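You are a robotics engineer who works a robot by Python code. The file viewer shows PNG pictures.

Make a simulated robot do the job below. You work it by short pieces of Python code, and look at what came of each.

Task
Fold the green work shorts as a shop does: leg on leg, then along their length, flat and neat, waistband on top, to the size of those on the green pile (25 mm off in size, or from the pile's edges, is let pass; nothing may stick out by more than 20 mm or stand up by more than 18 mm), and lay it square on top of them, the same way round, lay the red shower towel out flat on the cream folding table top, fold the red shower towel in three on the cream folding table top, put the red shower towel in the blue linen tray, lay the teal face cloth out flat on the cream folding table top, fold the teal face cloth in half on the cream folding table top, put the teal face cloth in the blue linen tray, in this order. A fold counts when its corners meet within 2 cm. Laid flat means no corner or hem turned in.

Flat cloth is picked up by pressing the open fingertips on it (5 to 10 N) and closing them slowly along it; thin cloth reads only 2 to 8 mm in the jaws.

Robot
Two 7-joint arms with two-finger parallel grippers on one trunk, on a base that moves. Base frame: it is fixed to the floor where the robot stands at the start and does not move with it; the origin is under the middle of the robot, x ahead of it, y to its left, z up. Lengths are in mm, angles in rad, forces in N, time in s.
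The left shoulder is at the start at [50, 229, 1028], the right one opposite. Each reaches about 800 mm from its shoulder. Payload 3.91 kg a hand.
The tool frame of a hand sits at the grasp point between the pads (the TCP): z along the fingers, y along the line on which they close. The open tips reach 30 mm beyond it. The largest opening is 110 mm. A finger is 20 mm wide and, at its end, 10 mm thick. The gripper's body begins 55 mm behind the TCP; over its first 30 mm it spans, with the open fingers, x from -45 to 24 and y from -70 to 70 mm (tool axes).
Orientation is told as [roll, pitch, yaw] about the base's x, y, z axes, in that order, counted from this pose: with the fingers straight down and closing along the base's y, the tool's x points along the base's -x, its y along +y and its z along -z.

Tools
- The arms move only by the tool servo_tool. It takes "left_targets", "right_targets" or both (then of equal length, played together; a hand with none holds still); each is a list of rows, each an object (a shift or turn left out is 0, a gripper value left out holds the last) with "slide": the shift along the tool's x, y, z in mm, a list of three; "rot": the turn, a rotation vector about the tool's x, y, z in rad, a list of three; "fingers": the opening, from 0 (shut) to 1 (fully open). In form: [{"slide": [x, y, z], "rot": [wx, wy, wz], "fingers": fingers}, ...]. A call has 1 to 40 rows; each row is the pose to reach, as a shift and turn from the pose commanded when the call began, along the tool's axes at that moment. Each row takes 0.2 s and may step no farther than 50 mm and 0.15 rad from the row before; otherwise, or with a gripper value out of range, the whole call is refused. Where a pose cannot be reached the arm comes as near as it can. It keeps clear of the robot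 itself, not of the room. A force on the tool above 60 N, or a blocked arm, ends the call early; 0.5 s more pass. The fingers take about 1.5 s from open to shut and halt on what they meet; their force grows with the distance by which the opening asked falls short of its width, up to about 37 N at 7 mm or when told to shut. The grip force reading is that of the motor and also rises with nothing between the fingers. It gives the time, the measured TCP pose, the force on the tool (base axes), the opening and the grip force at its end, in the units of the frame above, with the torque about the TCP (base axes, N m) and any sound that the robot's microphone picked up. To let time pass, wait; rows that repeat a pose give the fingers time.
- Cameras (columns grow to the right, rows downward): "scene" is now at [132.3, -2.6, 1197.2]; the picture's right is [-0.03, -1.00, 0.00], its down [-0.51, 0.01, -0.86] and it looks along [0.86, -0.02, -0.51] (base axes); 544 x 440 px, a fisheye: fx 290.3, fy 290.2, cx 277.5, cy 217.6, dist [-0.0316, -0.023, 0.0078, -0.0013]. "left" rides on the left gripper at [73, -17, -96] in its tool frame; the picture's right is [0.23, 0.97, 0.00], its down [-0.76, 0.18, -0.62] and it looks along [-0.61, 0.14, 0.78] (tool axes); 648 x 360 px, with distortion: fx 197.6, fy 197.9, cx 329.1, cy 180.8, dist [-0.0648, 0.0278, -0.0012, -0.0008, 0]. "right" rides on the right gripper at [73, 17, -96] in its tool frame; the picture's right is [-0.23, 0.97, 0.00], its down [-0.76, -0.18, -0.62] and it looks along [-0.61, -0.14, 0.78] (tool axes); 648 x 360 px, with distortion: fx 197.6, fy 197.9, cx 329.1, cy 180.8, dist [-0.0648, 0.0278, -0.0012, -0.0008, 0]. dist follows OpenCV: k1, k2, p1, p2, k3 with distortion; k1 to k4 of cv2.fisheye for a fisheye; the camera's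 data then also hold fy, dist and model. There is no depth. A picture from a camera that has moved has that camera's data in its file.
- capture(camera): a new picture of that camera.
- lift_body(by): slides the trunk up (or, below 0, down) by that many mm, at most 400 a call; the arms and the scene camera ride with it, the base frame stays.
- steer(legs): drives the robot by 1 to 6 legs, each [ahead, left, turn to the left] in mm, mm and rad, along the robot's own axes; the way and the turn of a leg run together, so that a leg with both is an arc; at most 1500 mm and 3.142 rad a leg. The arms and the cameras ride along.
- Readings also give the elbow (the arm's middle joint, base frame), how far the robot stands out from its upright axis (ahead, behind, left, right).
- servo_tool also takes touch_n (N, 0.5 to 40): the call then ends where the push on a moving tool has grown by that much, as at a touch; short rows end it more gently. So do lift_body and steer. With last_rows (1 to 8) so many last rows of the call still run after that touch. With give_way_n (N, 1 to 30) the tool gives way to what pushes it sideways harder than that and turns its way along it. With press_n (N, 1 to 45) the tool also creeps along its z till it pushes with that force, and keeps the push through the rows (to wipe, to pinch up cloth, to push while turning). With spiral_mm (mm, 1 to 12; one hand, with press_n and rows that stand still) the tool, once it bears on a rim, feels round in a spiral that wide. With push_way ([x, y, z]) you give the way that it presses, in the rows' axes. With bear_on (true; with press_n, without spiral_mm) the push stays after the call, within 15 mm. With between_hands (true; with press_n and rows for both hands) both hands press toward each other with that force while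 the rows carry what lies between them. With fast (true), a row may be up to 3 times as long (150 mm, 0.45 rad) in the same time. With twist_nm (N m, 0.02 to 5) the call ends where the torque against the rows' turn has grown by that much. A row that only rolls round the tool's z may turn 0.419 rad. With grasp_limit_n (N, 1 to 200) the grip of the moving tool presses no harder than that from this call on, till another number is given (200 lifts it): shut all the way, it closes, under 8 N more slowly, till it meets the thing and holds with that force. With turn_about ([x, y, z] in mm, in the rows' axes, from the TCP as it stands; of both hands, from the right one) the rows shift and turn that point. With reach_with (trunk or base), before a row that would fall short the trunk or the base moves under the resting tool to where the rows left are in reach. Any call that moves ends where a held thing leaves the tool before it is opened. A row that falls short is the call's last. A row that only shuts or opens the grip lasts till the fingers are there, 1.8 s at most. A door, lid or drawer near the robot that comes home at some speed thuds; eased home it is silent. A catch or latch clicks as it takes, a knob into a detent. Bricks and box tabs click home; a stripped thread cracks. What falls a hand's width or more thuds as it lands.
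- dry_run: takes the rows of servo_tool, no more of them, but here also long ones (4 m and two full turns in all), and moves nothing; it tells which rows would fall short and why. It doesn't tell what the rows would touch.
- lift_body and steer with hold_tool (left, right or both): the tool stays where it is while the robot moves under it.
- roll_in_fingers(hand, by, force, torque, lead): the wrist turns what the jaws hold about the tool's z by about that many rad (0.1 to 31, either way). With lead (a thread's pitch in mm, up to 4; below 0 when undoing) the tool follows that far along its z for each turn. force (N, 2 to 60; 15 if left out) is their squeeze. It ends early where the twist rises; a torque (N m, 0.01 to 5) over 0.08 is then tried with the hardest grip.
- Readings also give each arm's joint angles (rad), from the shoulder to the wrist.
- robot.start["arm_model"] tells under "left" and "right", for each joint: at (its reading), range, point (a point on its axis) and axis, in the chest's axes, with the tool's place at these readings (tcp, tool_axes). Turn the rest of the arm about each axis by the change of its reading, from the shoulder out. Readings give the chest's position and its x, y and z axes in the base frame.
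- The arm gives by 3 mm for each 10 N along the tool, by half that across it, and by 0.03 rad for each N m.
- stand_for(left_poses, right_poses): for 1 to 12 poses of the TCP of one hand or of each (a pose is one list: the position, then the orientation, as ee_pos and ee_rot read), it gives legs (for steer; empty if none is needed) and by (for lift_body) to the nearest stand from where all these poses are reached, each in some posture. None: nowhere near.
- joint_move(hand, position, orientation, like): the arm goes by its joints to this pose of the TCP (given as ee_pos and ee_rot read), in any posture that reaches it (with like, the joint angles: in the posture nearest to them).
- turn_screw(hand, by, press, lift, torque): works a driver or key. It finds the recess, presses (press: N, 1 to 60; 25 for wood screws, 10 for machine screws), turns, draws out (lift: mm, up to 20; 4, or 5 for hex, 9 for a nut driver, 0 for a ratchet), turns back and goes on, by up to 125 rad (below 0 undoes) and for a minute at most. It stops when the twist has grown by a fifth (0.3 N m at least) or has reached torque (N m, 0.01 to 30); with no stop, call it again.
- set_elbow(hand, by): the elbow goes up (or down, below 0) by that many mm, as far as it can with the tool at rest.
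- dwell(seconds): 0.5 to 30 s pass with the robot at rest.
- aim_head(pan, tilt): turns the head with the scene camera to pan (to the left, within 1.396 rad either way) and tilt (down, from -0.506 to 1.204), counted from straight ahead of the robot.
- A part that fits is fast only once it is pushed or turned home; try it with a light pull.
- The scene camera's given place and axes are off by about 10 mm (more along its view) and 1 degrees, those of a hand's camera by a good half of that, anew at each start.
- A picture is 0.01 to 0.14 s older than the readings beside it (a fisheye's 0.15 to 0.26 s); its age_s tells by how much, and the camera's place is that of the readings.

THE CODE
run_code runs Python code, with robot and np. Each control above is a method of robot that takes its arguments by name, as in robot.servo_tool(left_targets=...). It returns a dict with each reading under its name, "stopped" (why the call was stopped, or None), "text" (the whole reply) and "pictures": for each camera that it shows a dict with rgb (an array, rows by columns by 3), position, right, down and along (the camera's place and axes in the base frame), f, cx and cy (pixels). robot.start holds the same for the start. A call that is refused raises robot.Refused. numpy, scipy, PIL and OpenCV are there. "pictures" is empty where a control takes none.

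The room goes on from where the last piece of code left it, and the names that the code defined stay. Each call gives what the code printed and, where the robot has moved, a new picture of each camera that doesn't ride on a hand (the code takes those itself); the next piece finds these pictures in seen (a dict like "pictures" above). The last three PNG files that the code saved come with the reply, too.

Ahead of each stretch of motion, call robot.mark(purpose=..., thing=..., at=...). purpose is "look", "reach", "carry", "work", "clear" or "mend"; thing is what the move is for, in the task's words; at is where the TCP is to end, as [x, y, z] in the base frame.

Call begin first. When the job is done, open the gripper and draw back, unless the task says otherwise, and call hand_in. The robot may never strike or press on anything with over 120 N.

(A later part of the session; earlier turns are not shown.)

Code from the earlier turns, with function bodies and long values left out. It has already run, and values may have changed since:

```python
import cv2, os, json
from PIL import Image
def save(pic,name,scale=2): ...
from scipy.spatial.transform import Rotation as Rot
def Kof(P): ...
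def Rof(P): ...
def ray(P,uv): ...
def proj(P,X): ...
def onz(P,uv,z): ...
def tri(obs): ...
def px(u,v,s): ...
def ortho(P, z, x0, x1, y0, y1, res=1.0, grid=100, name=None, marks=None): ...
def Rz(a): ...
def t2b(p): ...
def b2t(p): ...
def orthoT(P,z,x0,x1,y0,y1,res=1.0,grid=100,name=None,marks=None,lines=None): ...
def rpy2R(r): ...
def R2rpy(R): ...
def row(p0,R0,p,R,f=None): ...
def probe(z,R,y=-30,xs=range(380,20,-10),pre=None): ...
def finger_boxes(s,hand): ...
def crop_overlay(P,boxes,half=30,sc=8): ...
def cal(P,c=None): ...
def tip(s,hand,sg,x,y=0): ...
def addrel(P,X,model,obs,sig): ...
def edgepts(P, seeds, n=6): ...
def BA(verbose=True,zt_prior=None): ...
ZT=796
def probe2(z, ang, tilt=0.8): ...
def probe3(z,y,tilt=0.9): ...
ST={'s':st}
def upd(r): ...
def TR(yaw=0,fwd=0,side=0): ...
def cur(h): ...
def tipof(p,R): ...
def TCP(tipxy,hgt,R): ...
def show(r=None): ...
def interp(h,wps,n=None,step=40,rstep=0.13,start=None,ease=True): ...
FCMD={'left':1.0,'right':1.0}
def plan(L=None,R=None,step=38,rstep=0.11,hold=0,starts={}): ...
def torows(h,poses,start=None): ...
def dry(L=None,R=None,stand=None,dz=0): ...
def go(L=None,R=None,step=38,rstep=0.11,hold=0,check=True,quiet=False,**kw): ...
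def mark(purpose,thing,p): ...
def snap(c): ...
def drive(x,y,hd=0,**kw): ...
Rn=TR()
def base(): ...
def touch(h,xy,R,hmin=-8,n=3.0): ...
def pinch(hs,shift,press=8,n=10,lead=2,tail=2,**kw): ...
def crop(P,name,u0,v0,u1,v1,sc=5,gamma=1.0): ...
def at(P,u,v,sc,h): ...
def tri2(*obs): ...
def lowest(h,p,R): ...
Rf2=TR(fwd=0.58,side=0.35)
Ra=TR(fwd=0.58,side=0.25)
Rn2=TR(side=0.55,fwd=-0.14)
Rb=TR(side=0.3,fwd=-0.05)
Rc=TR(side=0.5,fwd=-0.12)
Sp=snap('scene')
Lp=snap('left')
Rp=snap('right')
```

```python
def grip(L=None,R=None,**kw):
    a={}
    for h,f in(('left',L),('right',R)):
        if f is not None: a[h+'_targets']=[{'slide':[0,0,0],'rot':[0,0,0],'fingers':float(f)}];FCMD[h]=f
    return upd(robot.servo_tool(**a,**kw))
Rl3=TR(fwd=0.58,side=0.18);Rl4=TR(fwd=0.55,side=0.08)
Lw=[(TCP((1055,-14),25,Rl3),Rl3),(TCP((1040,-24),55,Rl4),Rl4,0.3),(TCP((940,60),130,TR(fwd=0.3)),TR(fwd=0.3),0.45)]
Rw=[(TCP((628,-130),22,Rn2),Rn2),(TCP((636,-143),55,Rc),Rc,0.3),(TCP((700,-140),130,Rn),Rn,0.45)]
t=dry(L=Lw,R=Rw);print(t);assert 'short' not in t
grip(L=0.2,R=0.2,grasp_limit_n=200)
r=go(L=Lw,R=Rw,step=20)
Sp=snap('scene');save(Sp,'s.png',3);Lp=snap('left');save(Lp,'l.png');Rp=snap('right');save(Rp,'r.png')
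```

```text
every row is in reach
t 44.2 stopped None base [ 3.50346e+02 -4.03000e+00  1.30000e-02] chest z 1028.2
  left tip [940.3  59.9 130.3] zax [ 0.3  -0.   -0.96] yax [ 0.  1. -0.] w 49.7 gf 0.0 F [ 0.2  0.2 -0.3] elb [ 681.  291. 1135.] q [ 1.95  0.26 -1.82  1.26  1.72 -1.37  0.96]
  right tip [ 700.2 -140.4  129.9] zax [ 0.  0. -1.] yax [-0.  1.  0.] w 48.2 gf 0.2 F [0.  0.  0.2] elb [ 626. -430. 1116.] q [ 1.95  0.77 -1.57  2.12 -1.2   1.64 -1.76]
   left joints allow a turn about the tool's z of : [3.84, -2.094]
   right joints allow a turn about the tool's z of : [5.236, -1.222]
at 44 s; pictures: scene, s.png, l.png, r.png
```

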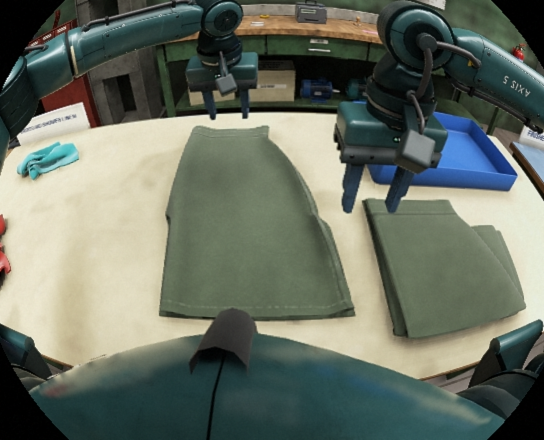

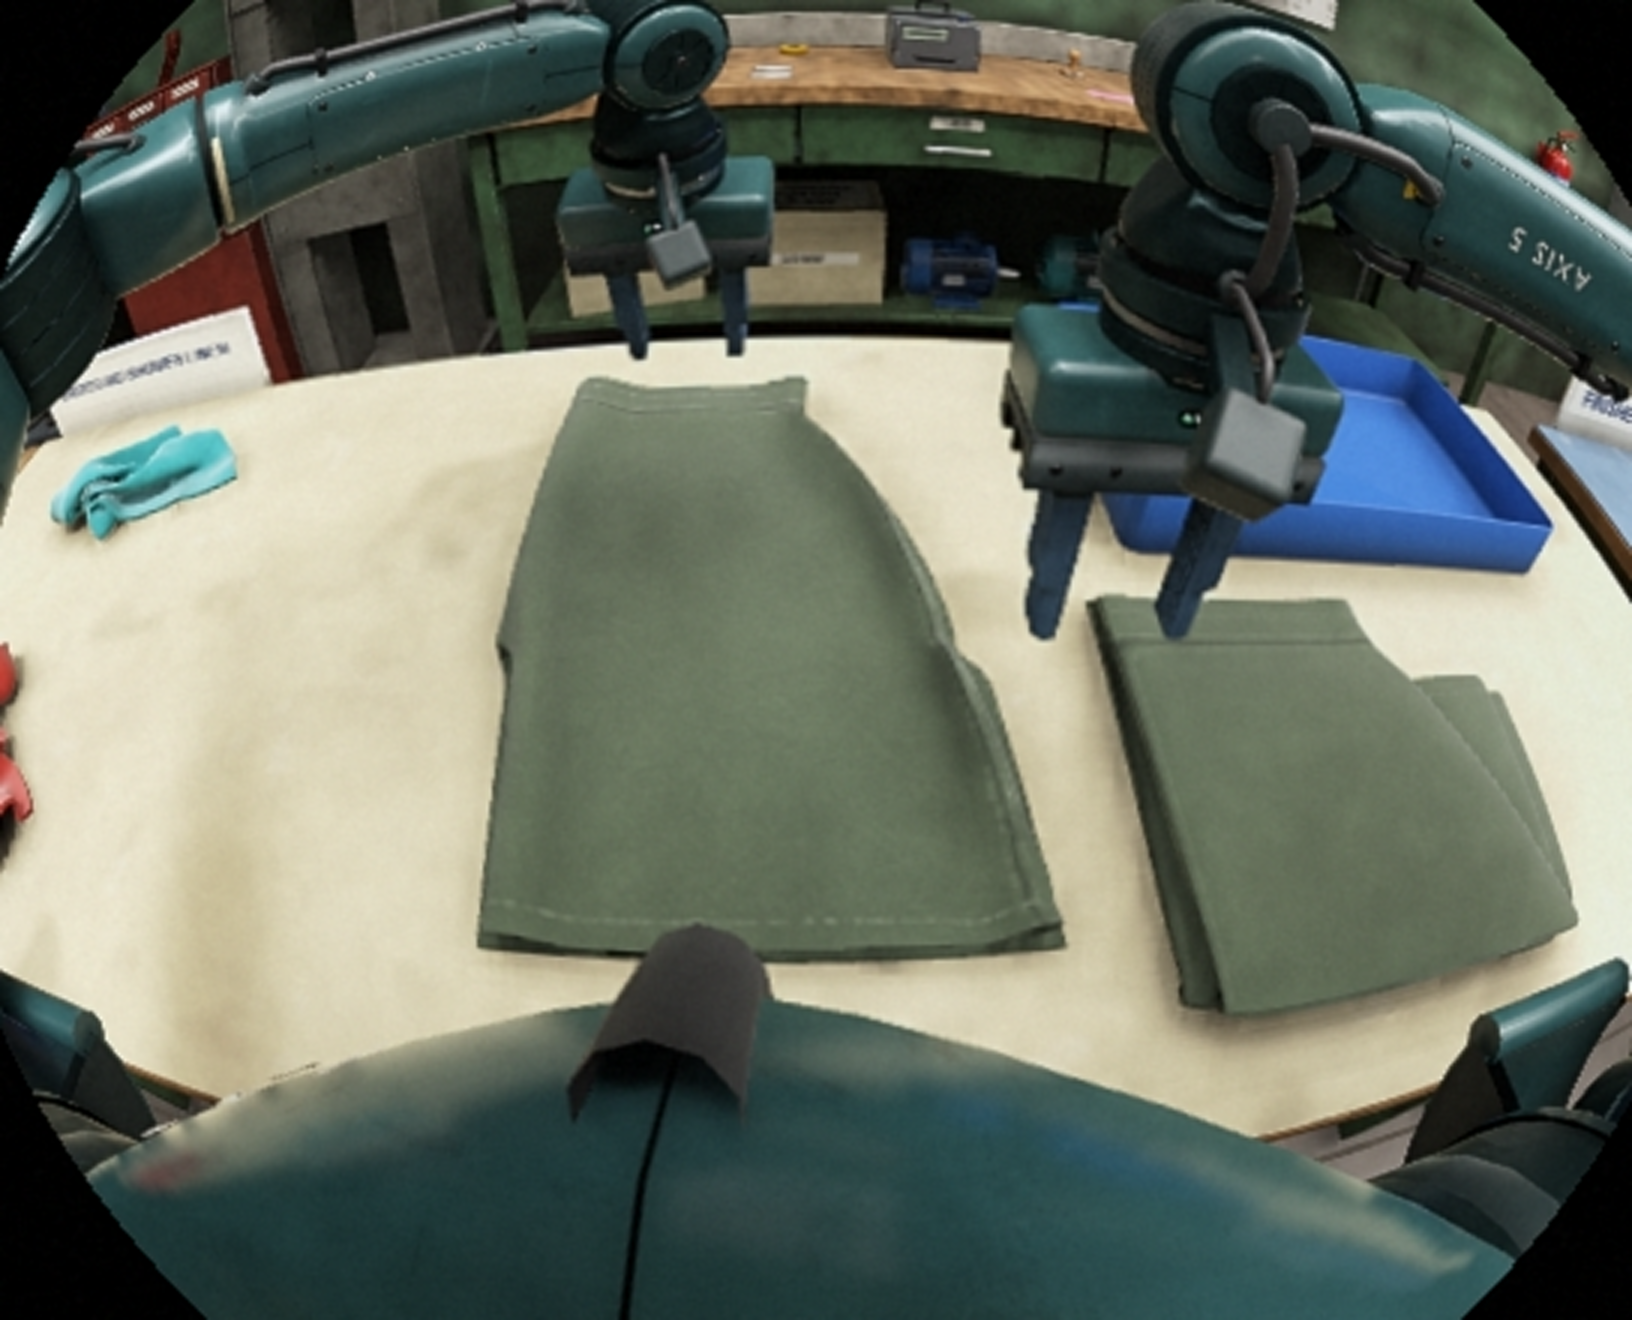

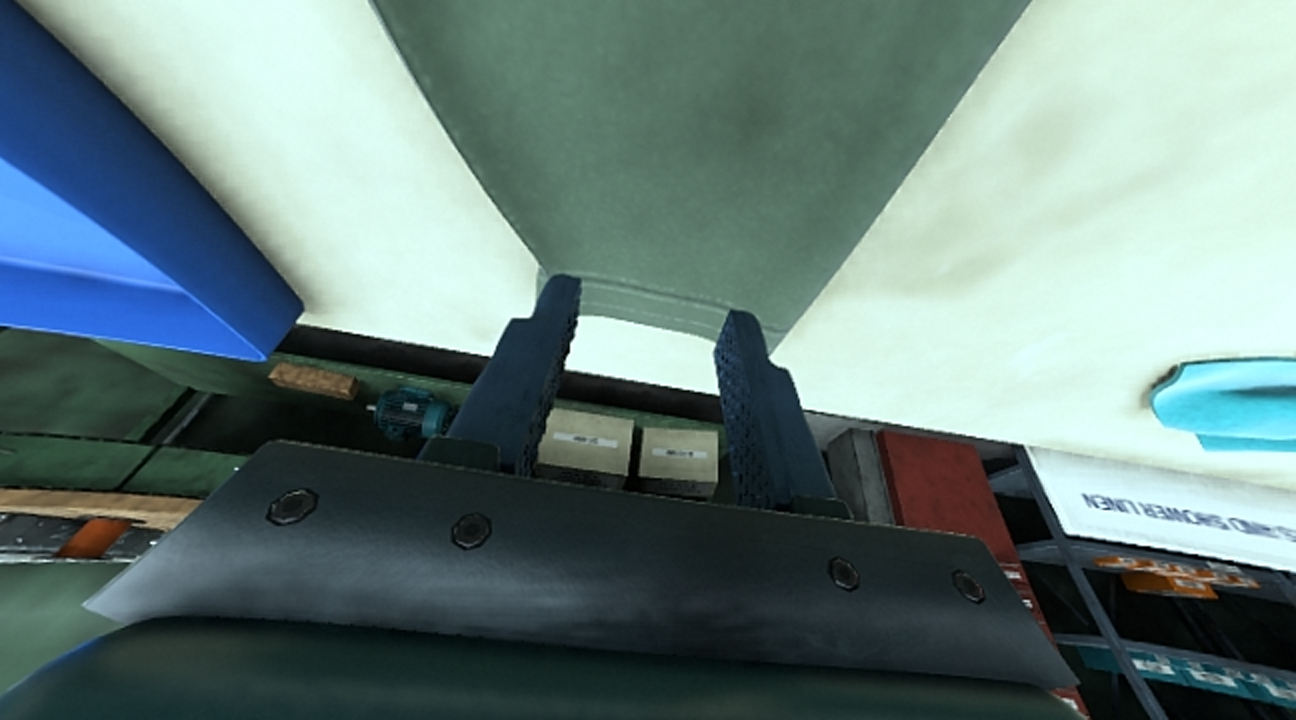

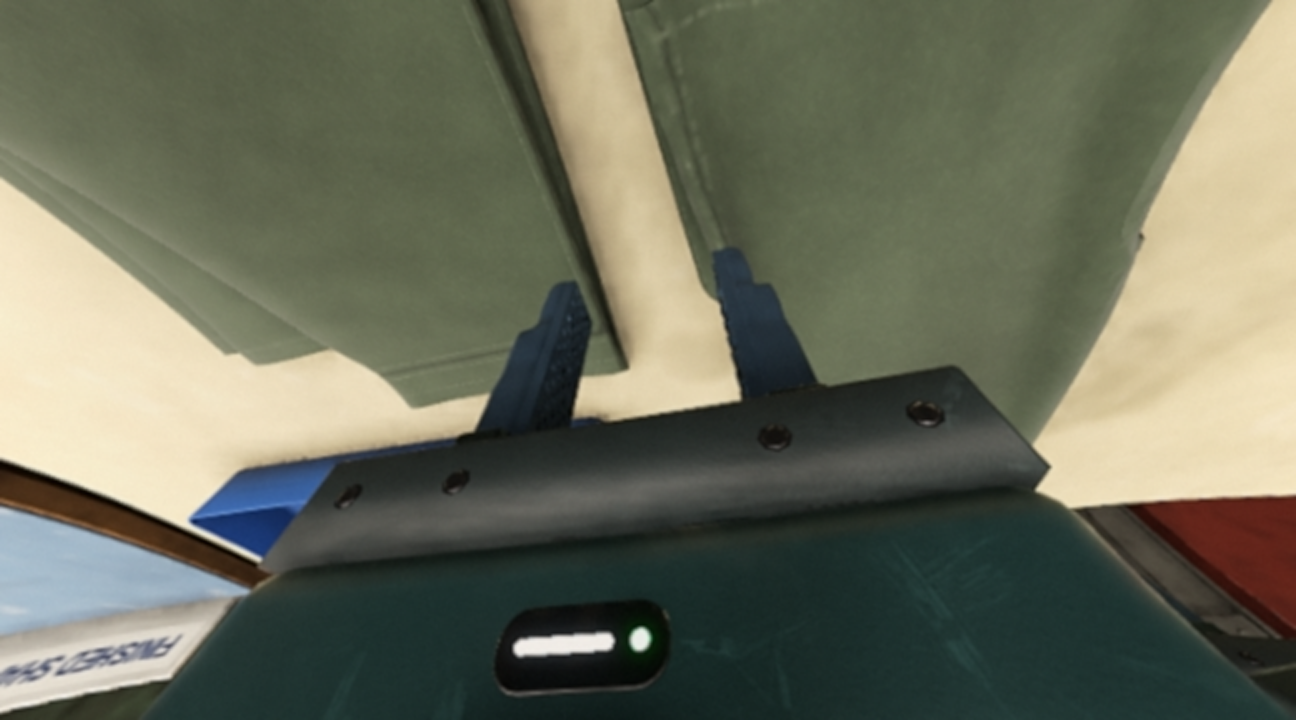

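```python
S4,L4,R4=Sp,Lp,Rp
orthoT(cal(S4),ZT+10,560,1130,-250,260,0.5,grid=50,name='s.png');
orthoT(cal(R4),ZT+10,560,1130,-250,260,0.5,grid=50,name='r.png');
crop(S4,'l.png',150,115,370,325,6,0.8)
print('crotch',tri2((S4,498,648,3),(R4,1144,238,2)),'top hem corner',tri2((S4,1025,900,3),(R4,665,35,2)))
```

```text
crotch (array([792.5, 174. ,  13.2]), [1.1, 1.1]) top hem corner (array([ 627. , -115.2,   18.3]), [1.0, 1.0])
at 44 s; pictures: s.png, r.png, l.png
```

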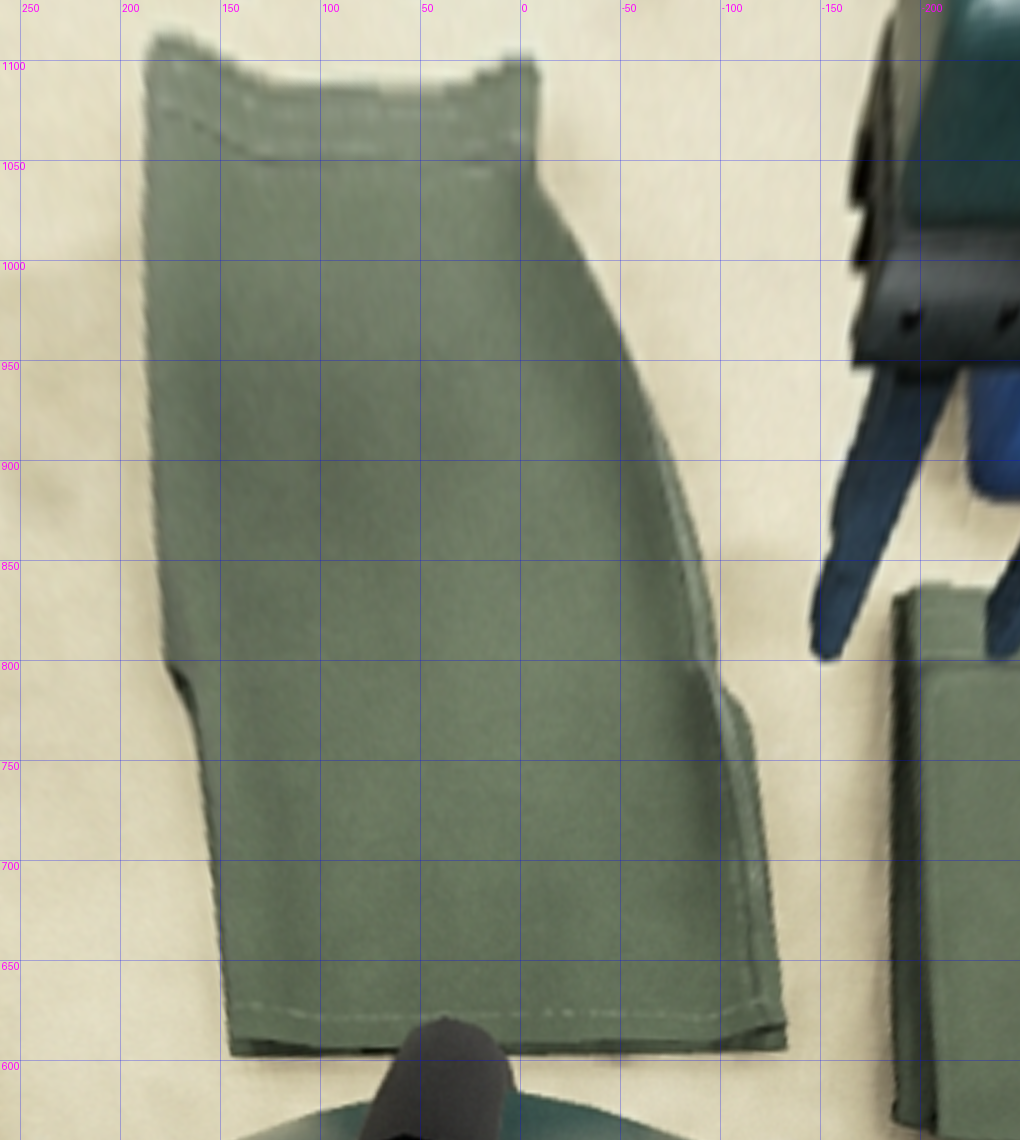

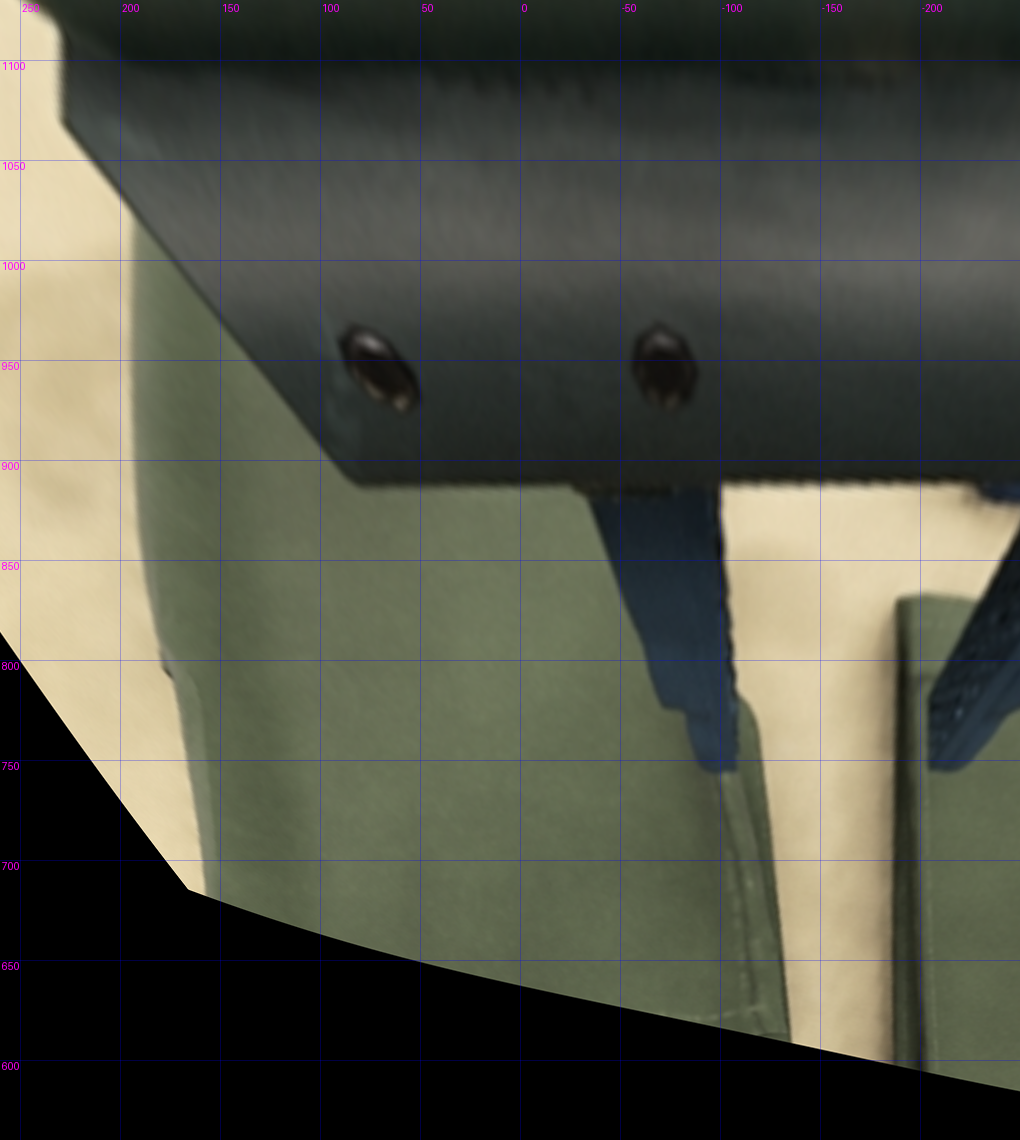

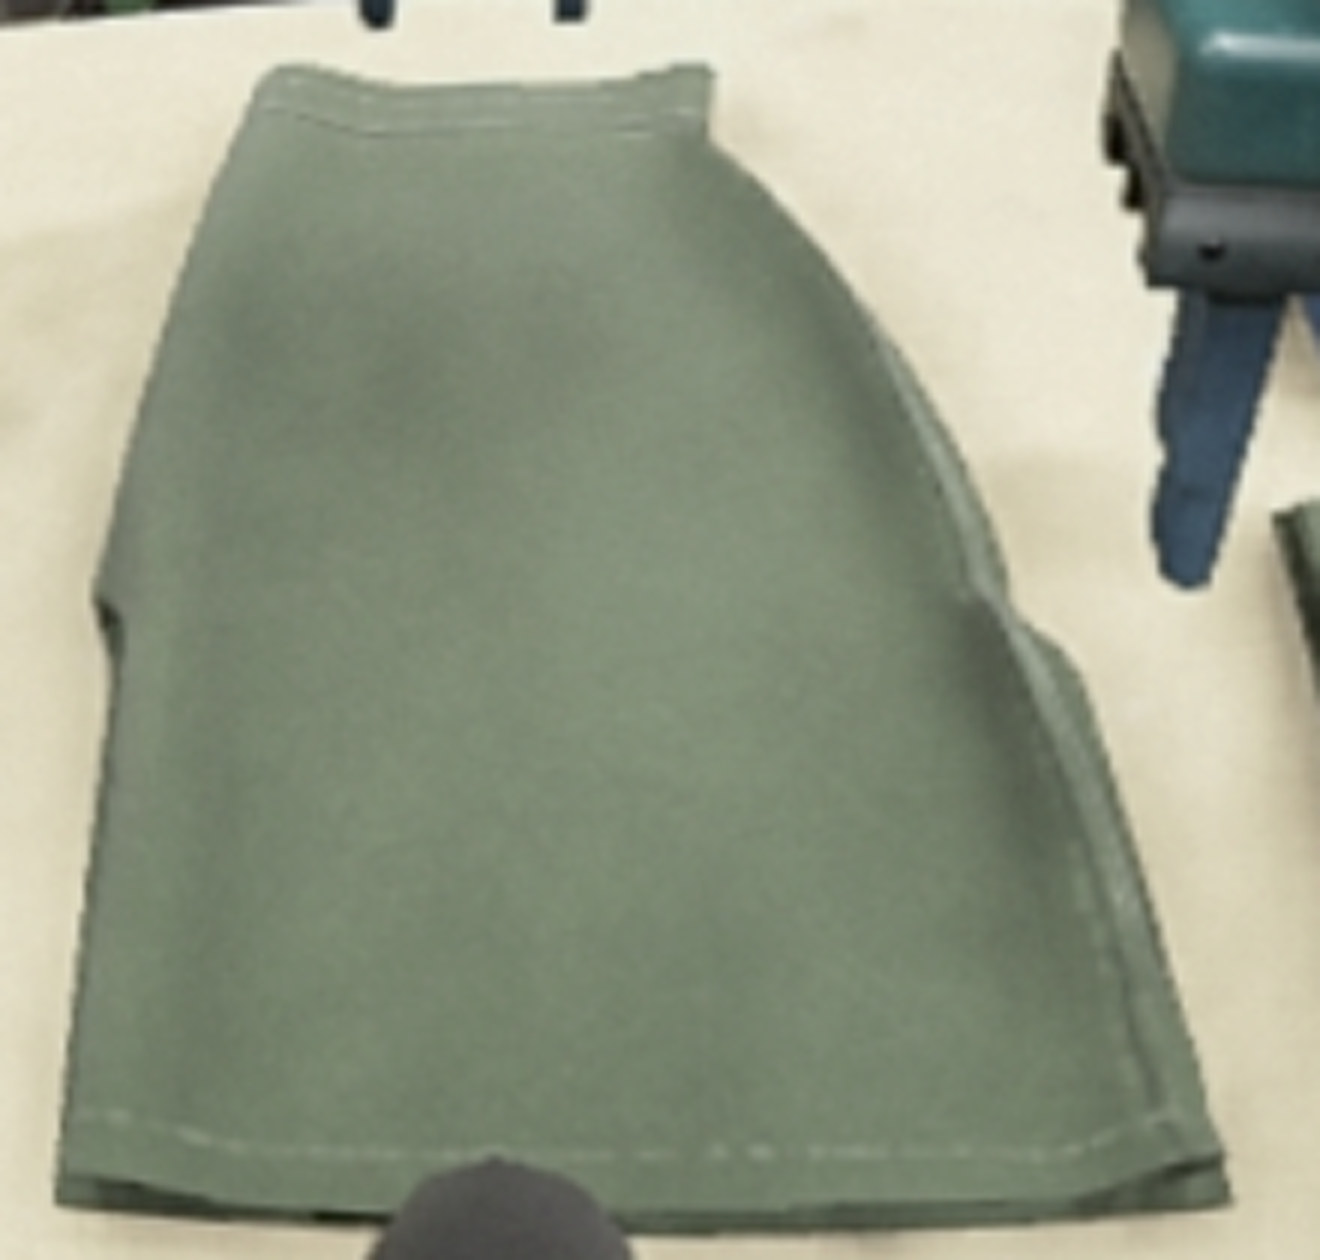

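```python
RL=TR(side=-0.12);RR=TR(side=0.12)
GX=836
mark('reach','green work shorts',TCP((GX,-78),38,RR))
r=go(L=[(TCP((860,150),85,TR(fwd=0.1,side=-0.08)),TR(fwd=0.1,side=-0.08)),(TCP((GX,168),38,RL),RL,0.42)],
     R=[(TCP((810,-90),85,TR(side=0.08)),TR(side=0.08)),(TCP((GX,-78),38,RR),RR,0.46)],step=30)
Lp=snap('left');Rp=snap('right');save(Lp,'l.png');save(Rp,'r.png')
a=orthoT(cal(Lp),ZT+10,740,900,110,250,0.25,grid=20,name='a.png');b=orthoT(cal(Rp),ZT+6,740,900,-160,-20,0.25,grid=20,name='b.png')
def side(names,out):
    ims=[np.array(Image.open(n).convert('RGB')) for n in names];H=max(i.shape[0] for i in ims)
    Image.fromarray(np.hstack([np.pad(i,((0,H-i.shape[0]),(0,6),(0,0))) for i in ims])).save(out)
    for n in names: os.remove(n)
side(['a.png','b.png'],'s.png')
```

```text
t 46.2 stopped None base [ 3.50268e+02 -3.84500e+00  1.30000e-02] chest z 1028.2
  left tip [835.5 167.8  37.5] zax [ 0.   -0.12 -0.99] yax [-0.    0.99 -0.12] w 46.7 gf 0.1 F [ 0.4  0.2 -0.2] elb [ 635.  417. 1085.] q [ 1.82  0.71 -1.84  1.67  1.82 -1.35  0.9 ]
  right tip [835.2 -77.7  37.3] zax [-0.    0.12 -0.99] yax [-0.    0.99  0.12] w 51.2 gf 0.0 F [0.  0.  0.1] elb [ 684. -362. 1061.] q [ 1.7   0.51 -1.67  1.61 -1.41  1.43 -2.05]
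   left joints allow a turn about the tool's z of : [3.84, -2.094]
   right joints allow a turn about the tool's z of : [5.411, -0.873]
at 46 s; pictures: scene, l.png, r.png, s.png
```

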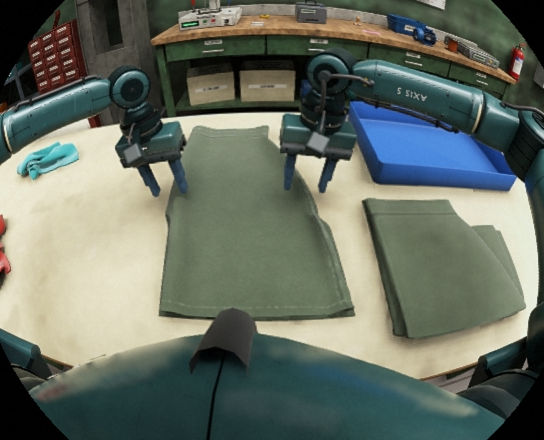

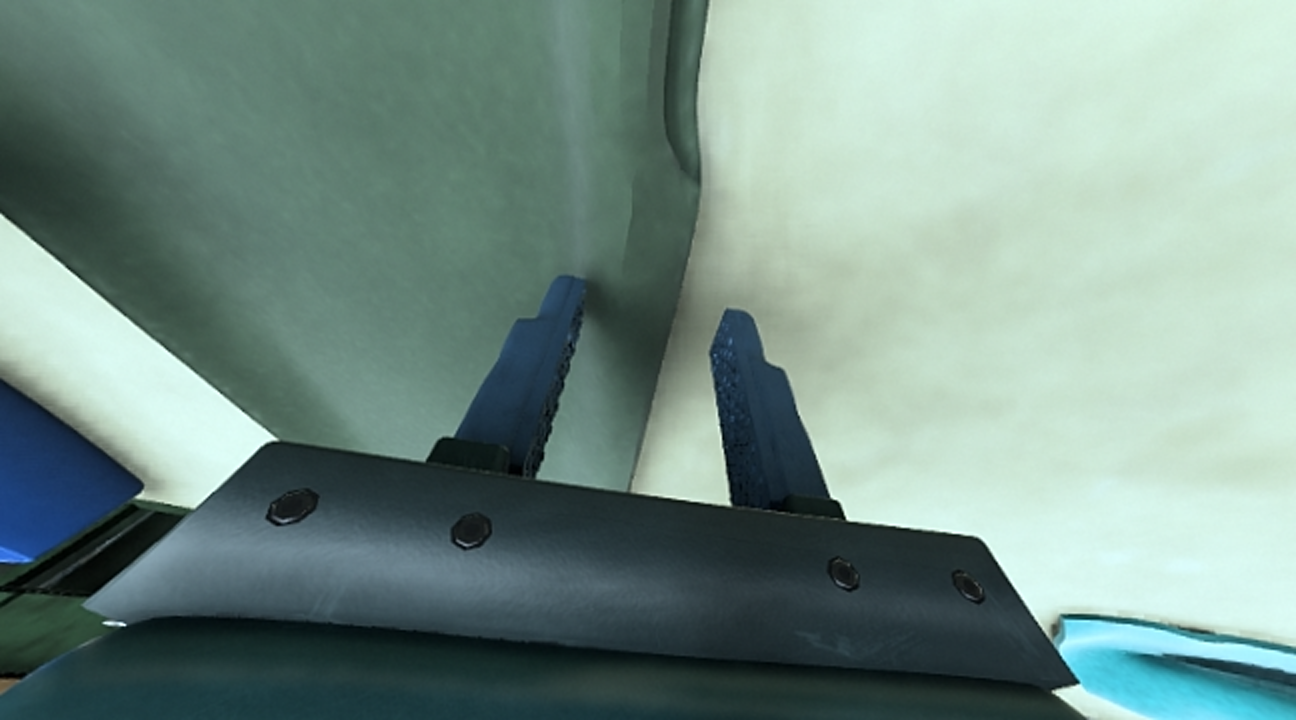

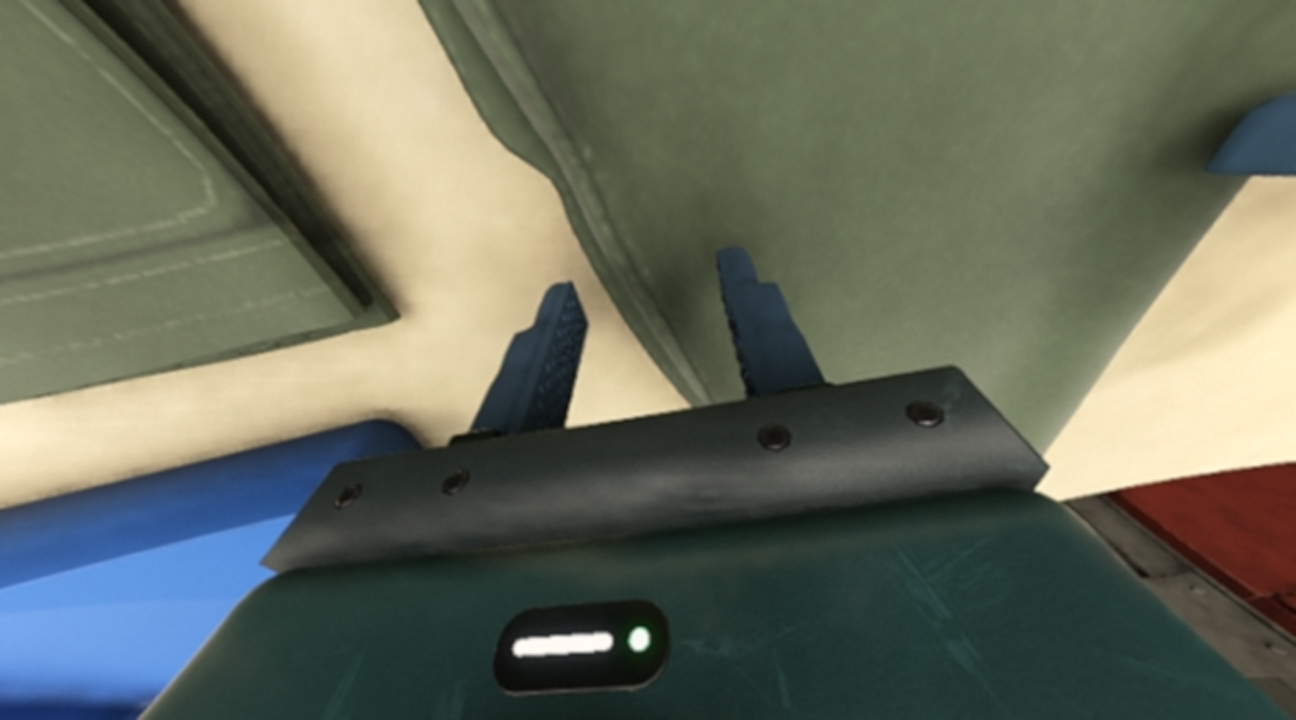

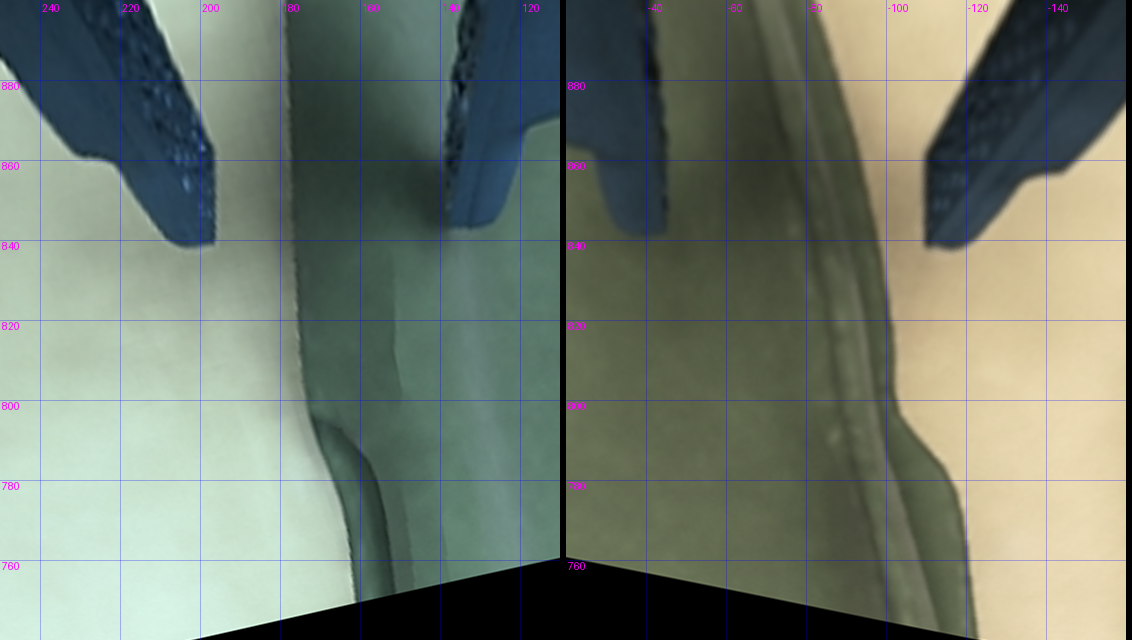

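```python
def edge_poses(h,out,thick=6.5,n=8,lead=4,tail=3,cap=0.35,keep=0.85,wlast=9):
    "out: unit table vector pointing off the cloth. Inner finger stays put; outer finger stays on the table."
    p,R=cur(h);c=tipof(p,R);w0=ST['s'][h+'_gripper_width'];out=np.array([out[0],out[1],0.])
    e=R[:,1]*np.sign(R[:,1]@out);th0=-np.arcsin(e[2]);ax=np.cross([0,0,1.],out)
    ps=[(p,R,None)]*lead
    for w in list(np.linspace(w0,wlast,n)[1:])+[0]:
        we=max(w,5);th=max(th0,min(cap,np.arcsin(min(1,thick/(we+8)))))
        Rw=Rot.from_rotvec(ax*(th-th0)).as_matrix()@R
        cw=c-out*keep*(w0-we)/2+np.array([0,0,(we/2+8)*np.sin(th)-(w0/2+8)*np.sin(th0)])
        ps.append((cw-30*Rw[:,2],Rw,w/110))
    return ps+[ps[-1]]*tail
def edge_pinch(outs,press=6,**kw):
    a={h+'_targets':torows(h,edge_poses(h,o,**kw)) for h,o in outs.items()}
    for h in outs: FCMD[h]=0.0
    r=upd(robot.servo_tool(press_n=press,**a));show();return r
r=go(L=[(TCP((GX,161),14,RL),RL)],R=[(TCP((GX,-81),13,RR),RR)],step=10,quiet=True)
Lp=snap('left');Rp=snap('right');crop(Lp,'a.png',240,60,410,220,4,0.7);crop(Rp,'b.png',240,60,410,220,4,0.7);side(['a.png','b.png'],'l.png')
r=edge_pinch({'left':(0,1),'right':(0,-1)},press=7,lead=6)
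Lp=snap('left');Rp=snap('right');crop(Lp,'a.png',240,60,410,220,4,0.7);crop(Rp,'b.png',240,60,410,220,4,0.7);side(['a.png','b.png'],'r.png')
```

```text
t 51.0 stopped None base [ 3.49254e+02 -4.27200e+00  1.30000e-02] chest z 1029.0
  left tip [836.4 144.7  13.7] zax [ 0.   -0.35 -0.94] yax [-0.    0.94 -0.35] w 4.3 gf 30.1 F [-0.4  4.6  6.9] elb [ 627.  433. 1053.] q [ 1.69  0.78 -1.78  1.67  1.89 -1.18  0.8 ]
  right tip [836.  -62.3   5.9] zax [ 0.    0.34 -0.94] yax [0.   0.94 0.34] w 7.4 gf 26.8 F [-0.4 -5.2  5.9] elb [ 671. -389. 1023.] q [ 1.55  0.6  -1.61  1.65 -1.41  1.22 -2.12]
   left_mean force : [1.72, 4.9, 6.25]
   right_mean force : [-2.67, -4.63, 6.3]
   left joints allow a turn about the tool's z of : [3.84, -2.269]
   right joints allow a turn about the tool's z of : [5.585, -0.873]
at 51 s; pictures: scene, l.png, r.png
```

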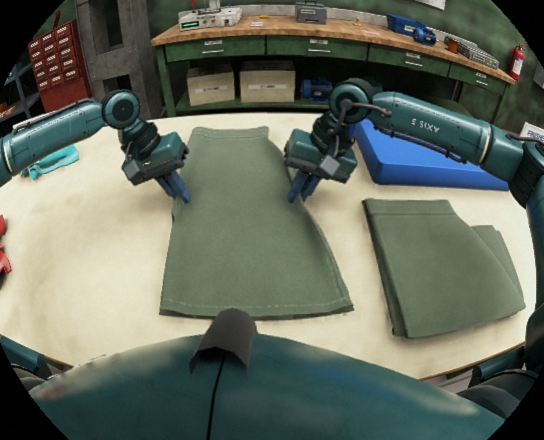

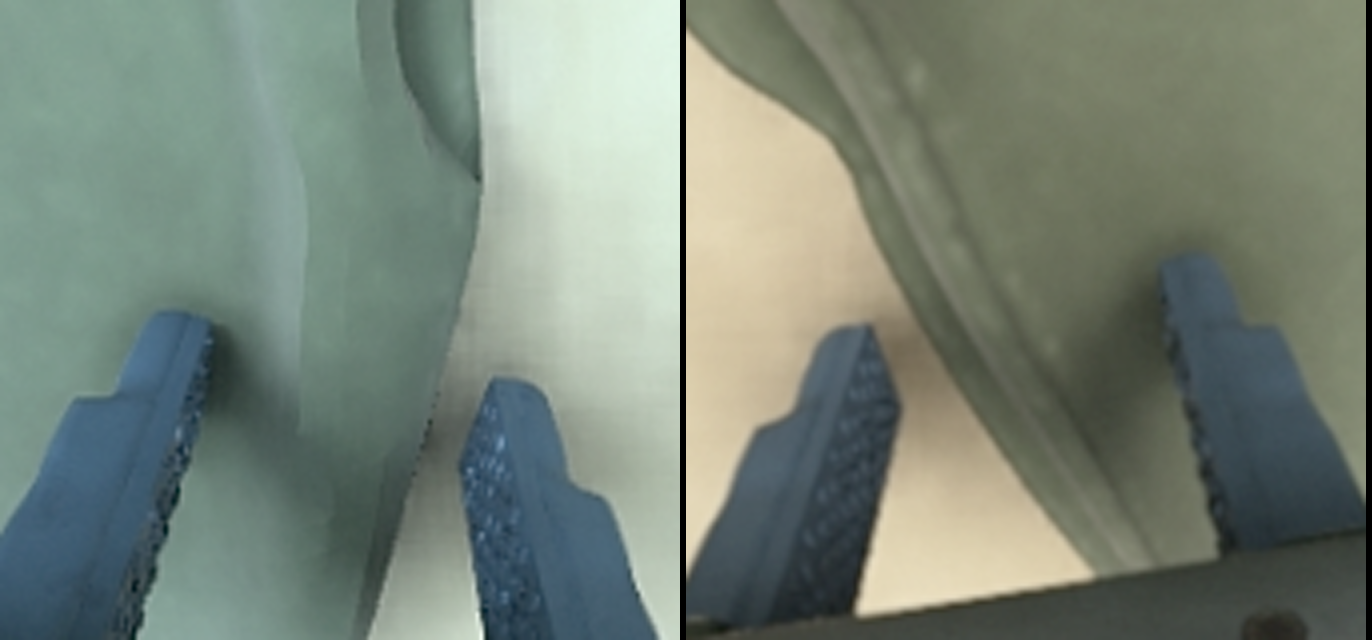

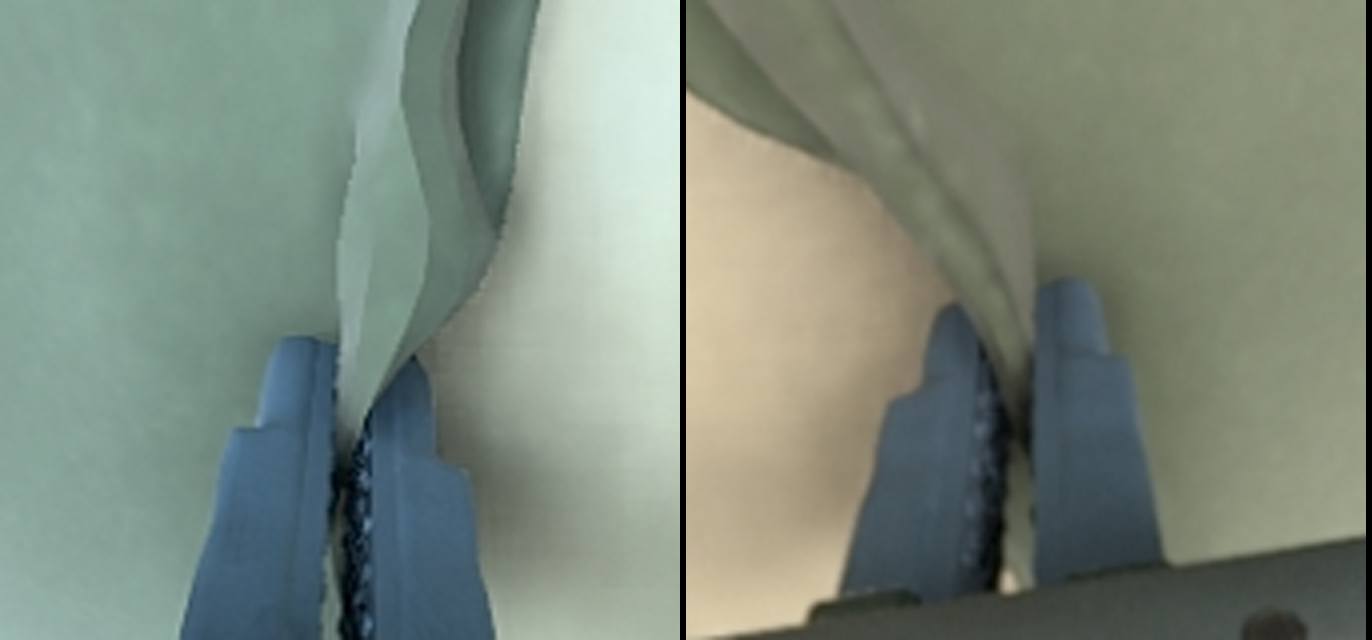

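```python
RL=TR(side=-0.6);RR=TR(side=0.6)
mark('work','green work shorts',TCP((GX,-64),90,RR))
r=go(L=[(TCP((GX,145),40,TR(side=-0.42)),TR(side=-0.42)),(TCP((GX,146),97,RL),RL)],R=[(TCP((GX,-63),33,TR(side=0.42)),TR(side=0.42)),(TCP((GX,-64),90,RR),RR)],step=18)
Sp=snap('scene');save(Sp,'s.png',3);Lp=snap('left');save(Lp,'l.png');Rp=snap('right');save(Rp,'r.png')
```

```text
t 52.5 stopped None base [ 3.50438e+02 -3.99100e+00  1.30000e-02] chest z 1028.7
  left tip [836.3 144.7  94.2] zax [-0.01 -0.56 -0.83] yax [ 0.    0.83 -0.56] w 3.7 gf 27.8 F [ 0.3 -0.4 -1. ] elb [ 603.  456. 1054.] q [ 1.69  0.89 -1.6   1.65  2.11 -1.24  0.67]
  right tip [836.8 -62.3  87.5] zax [-0.    0.56 -0.83] yax [0.   0.83 0.56] w 6.8 gf 23.9 F [-0.2  1.1 -1.3] elb [ 651. -420. 1027.] q [ 1.56  0.72 -1.44  1.68 -1.22  1.21 -2.22]
   left joints allow a turn about the tool's z of : [3.665, -2.793]
   right joints allow a turn about the tool's z of : [5.934, -0.698]
at 53 s; pictures: scene, s.png, l.png, r.png
```

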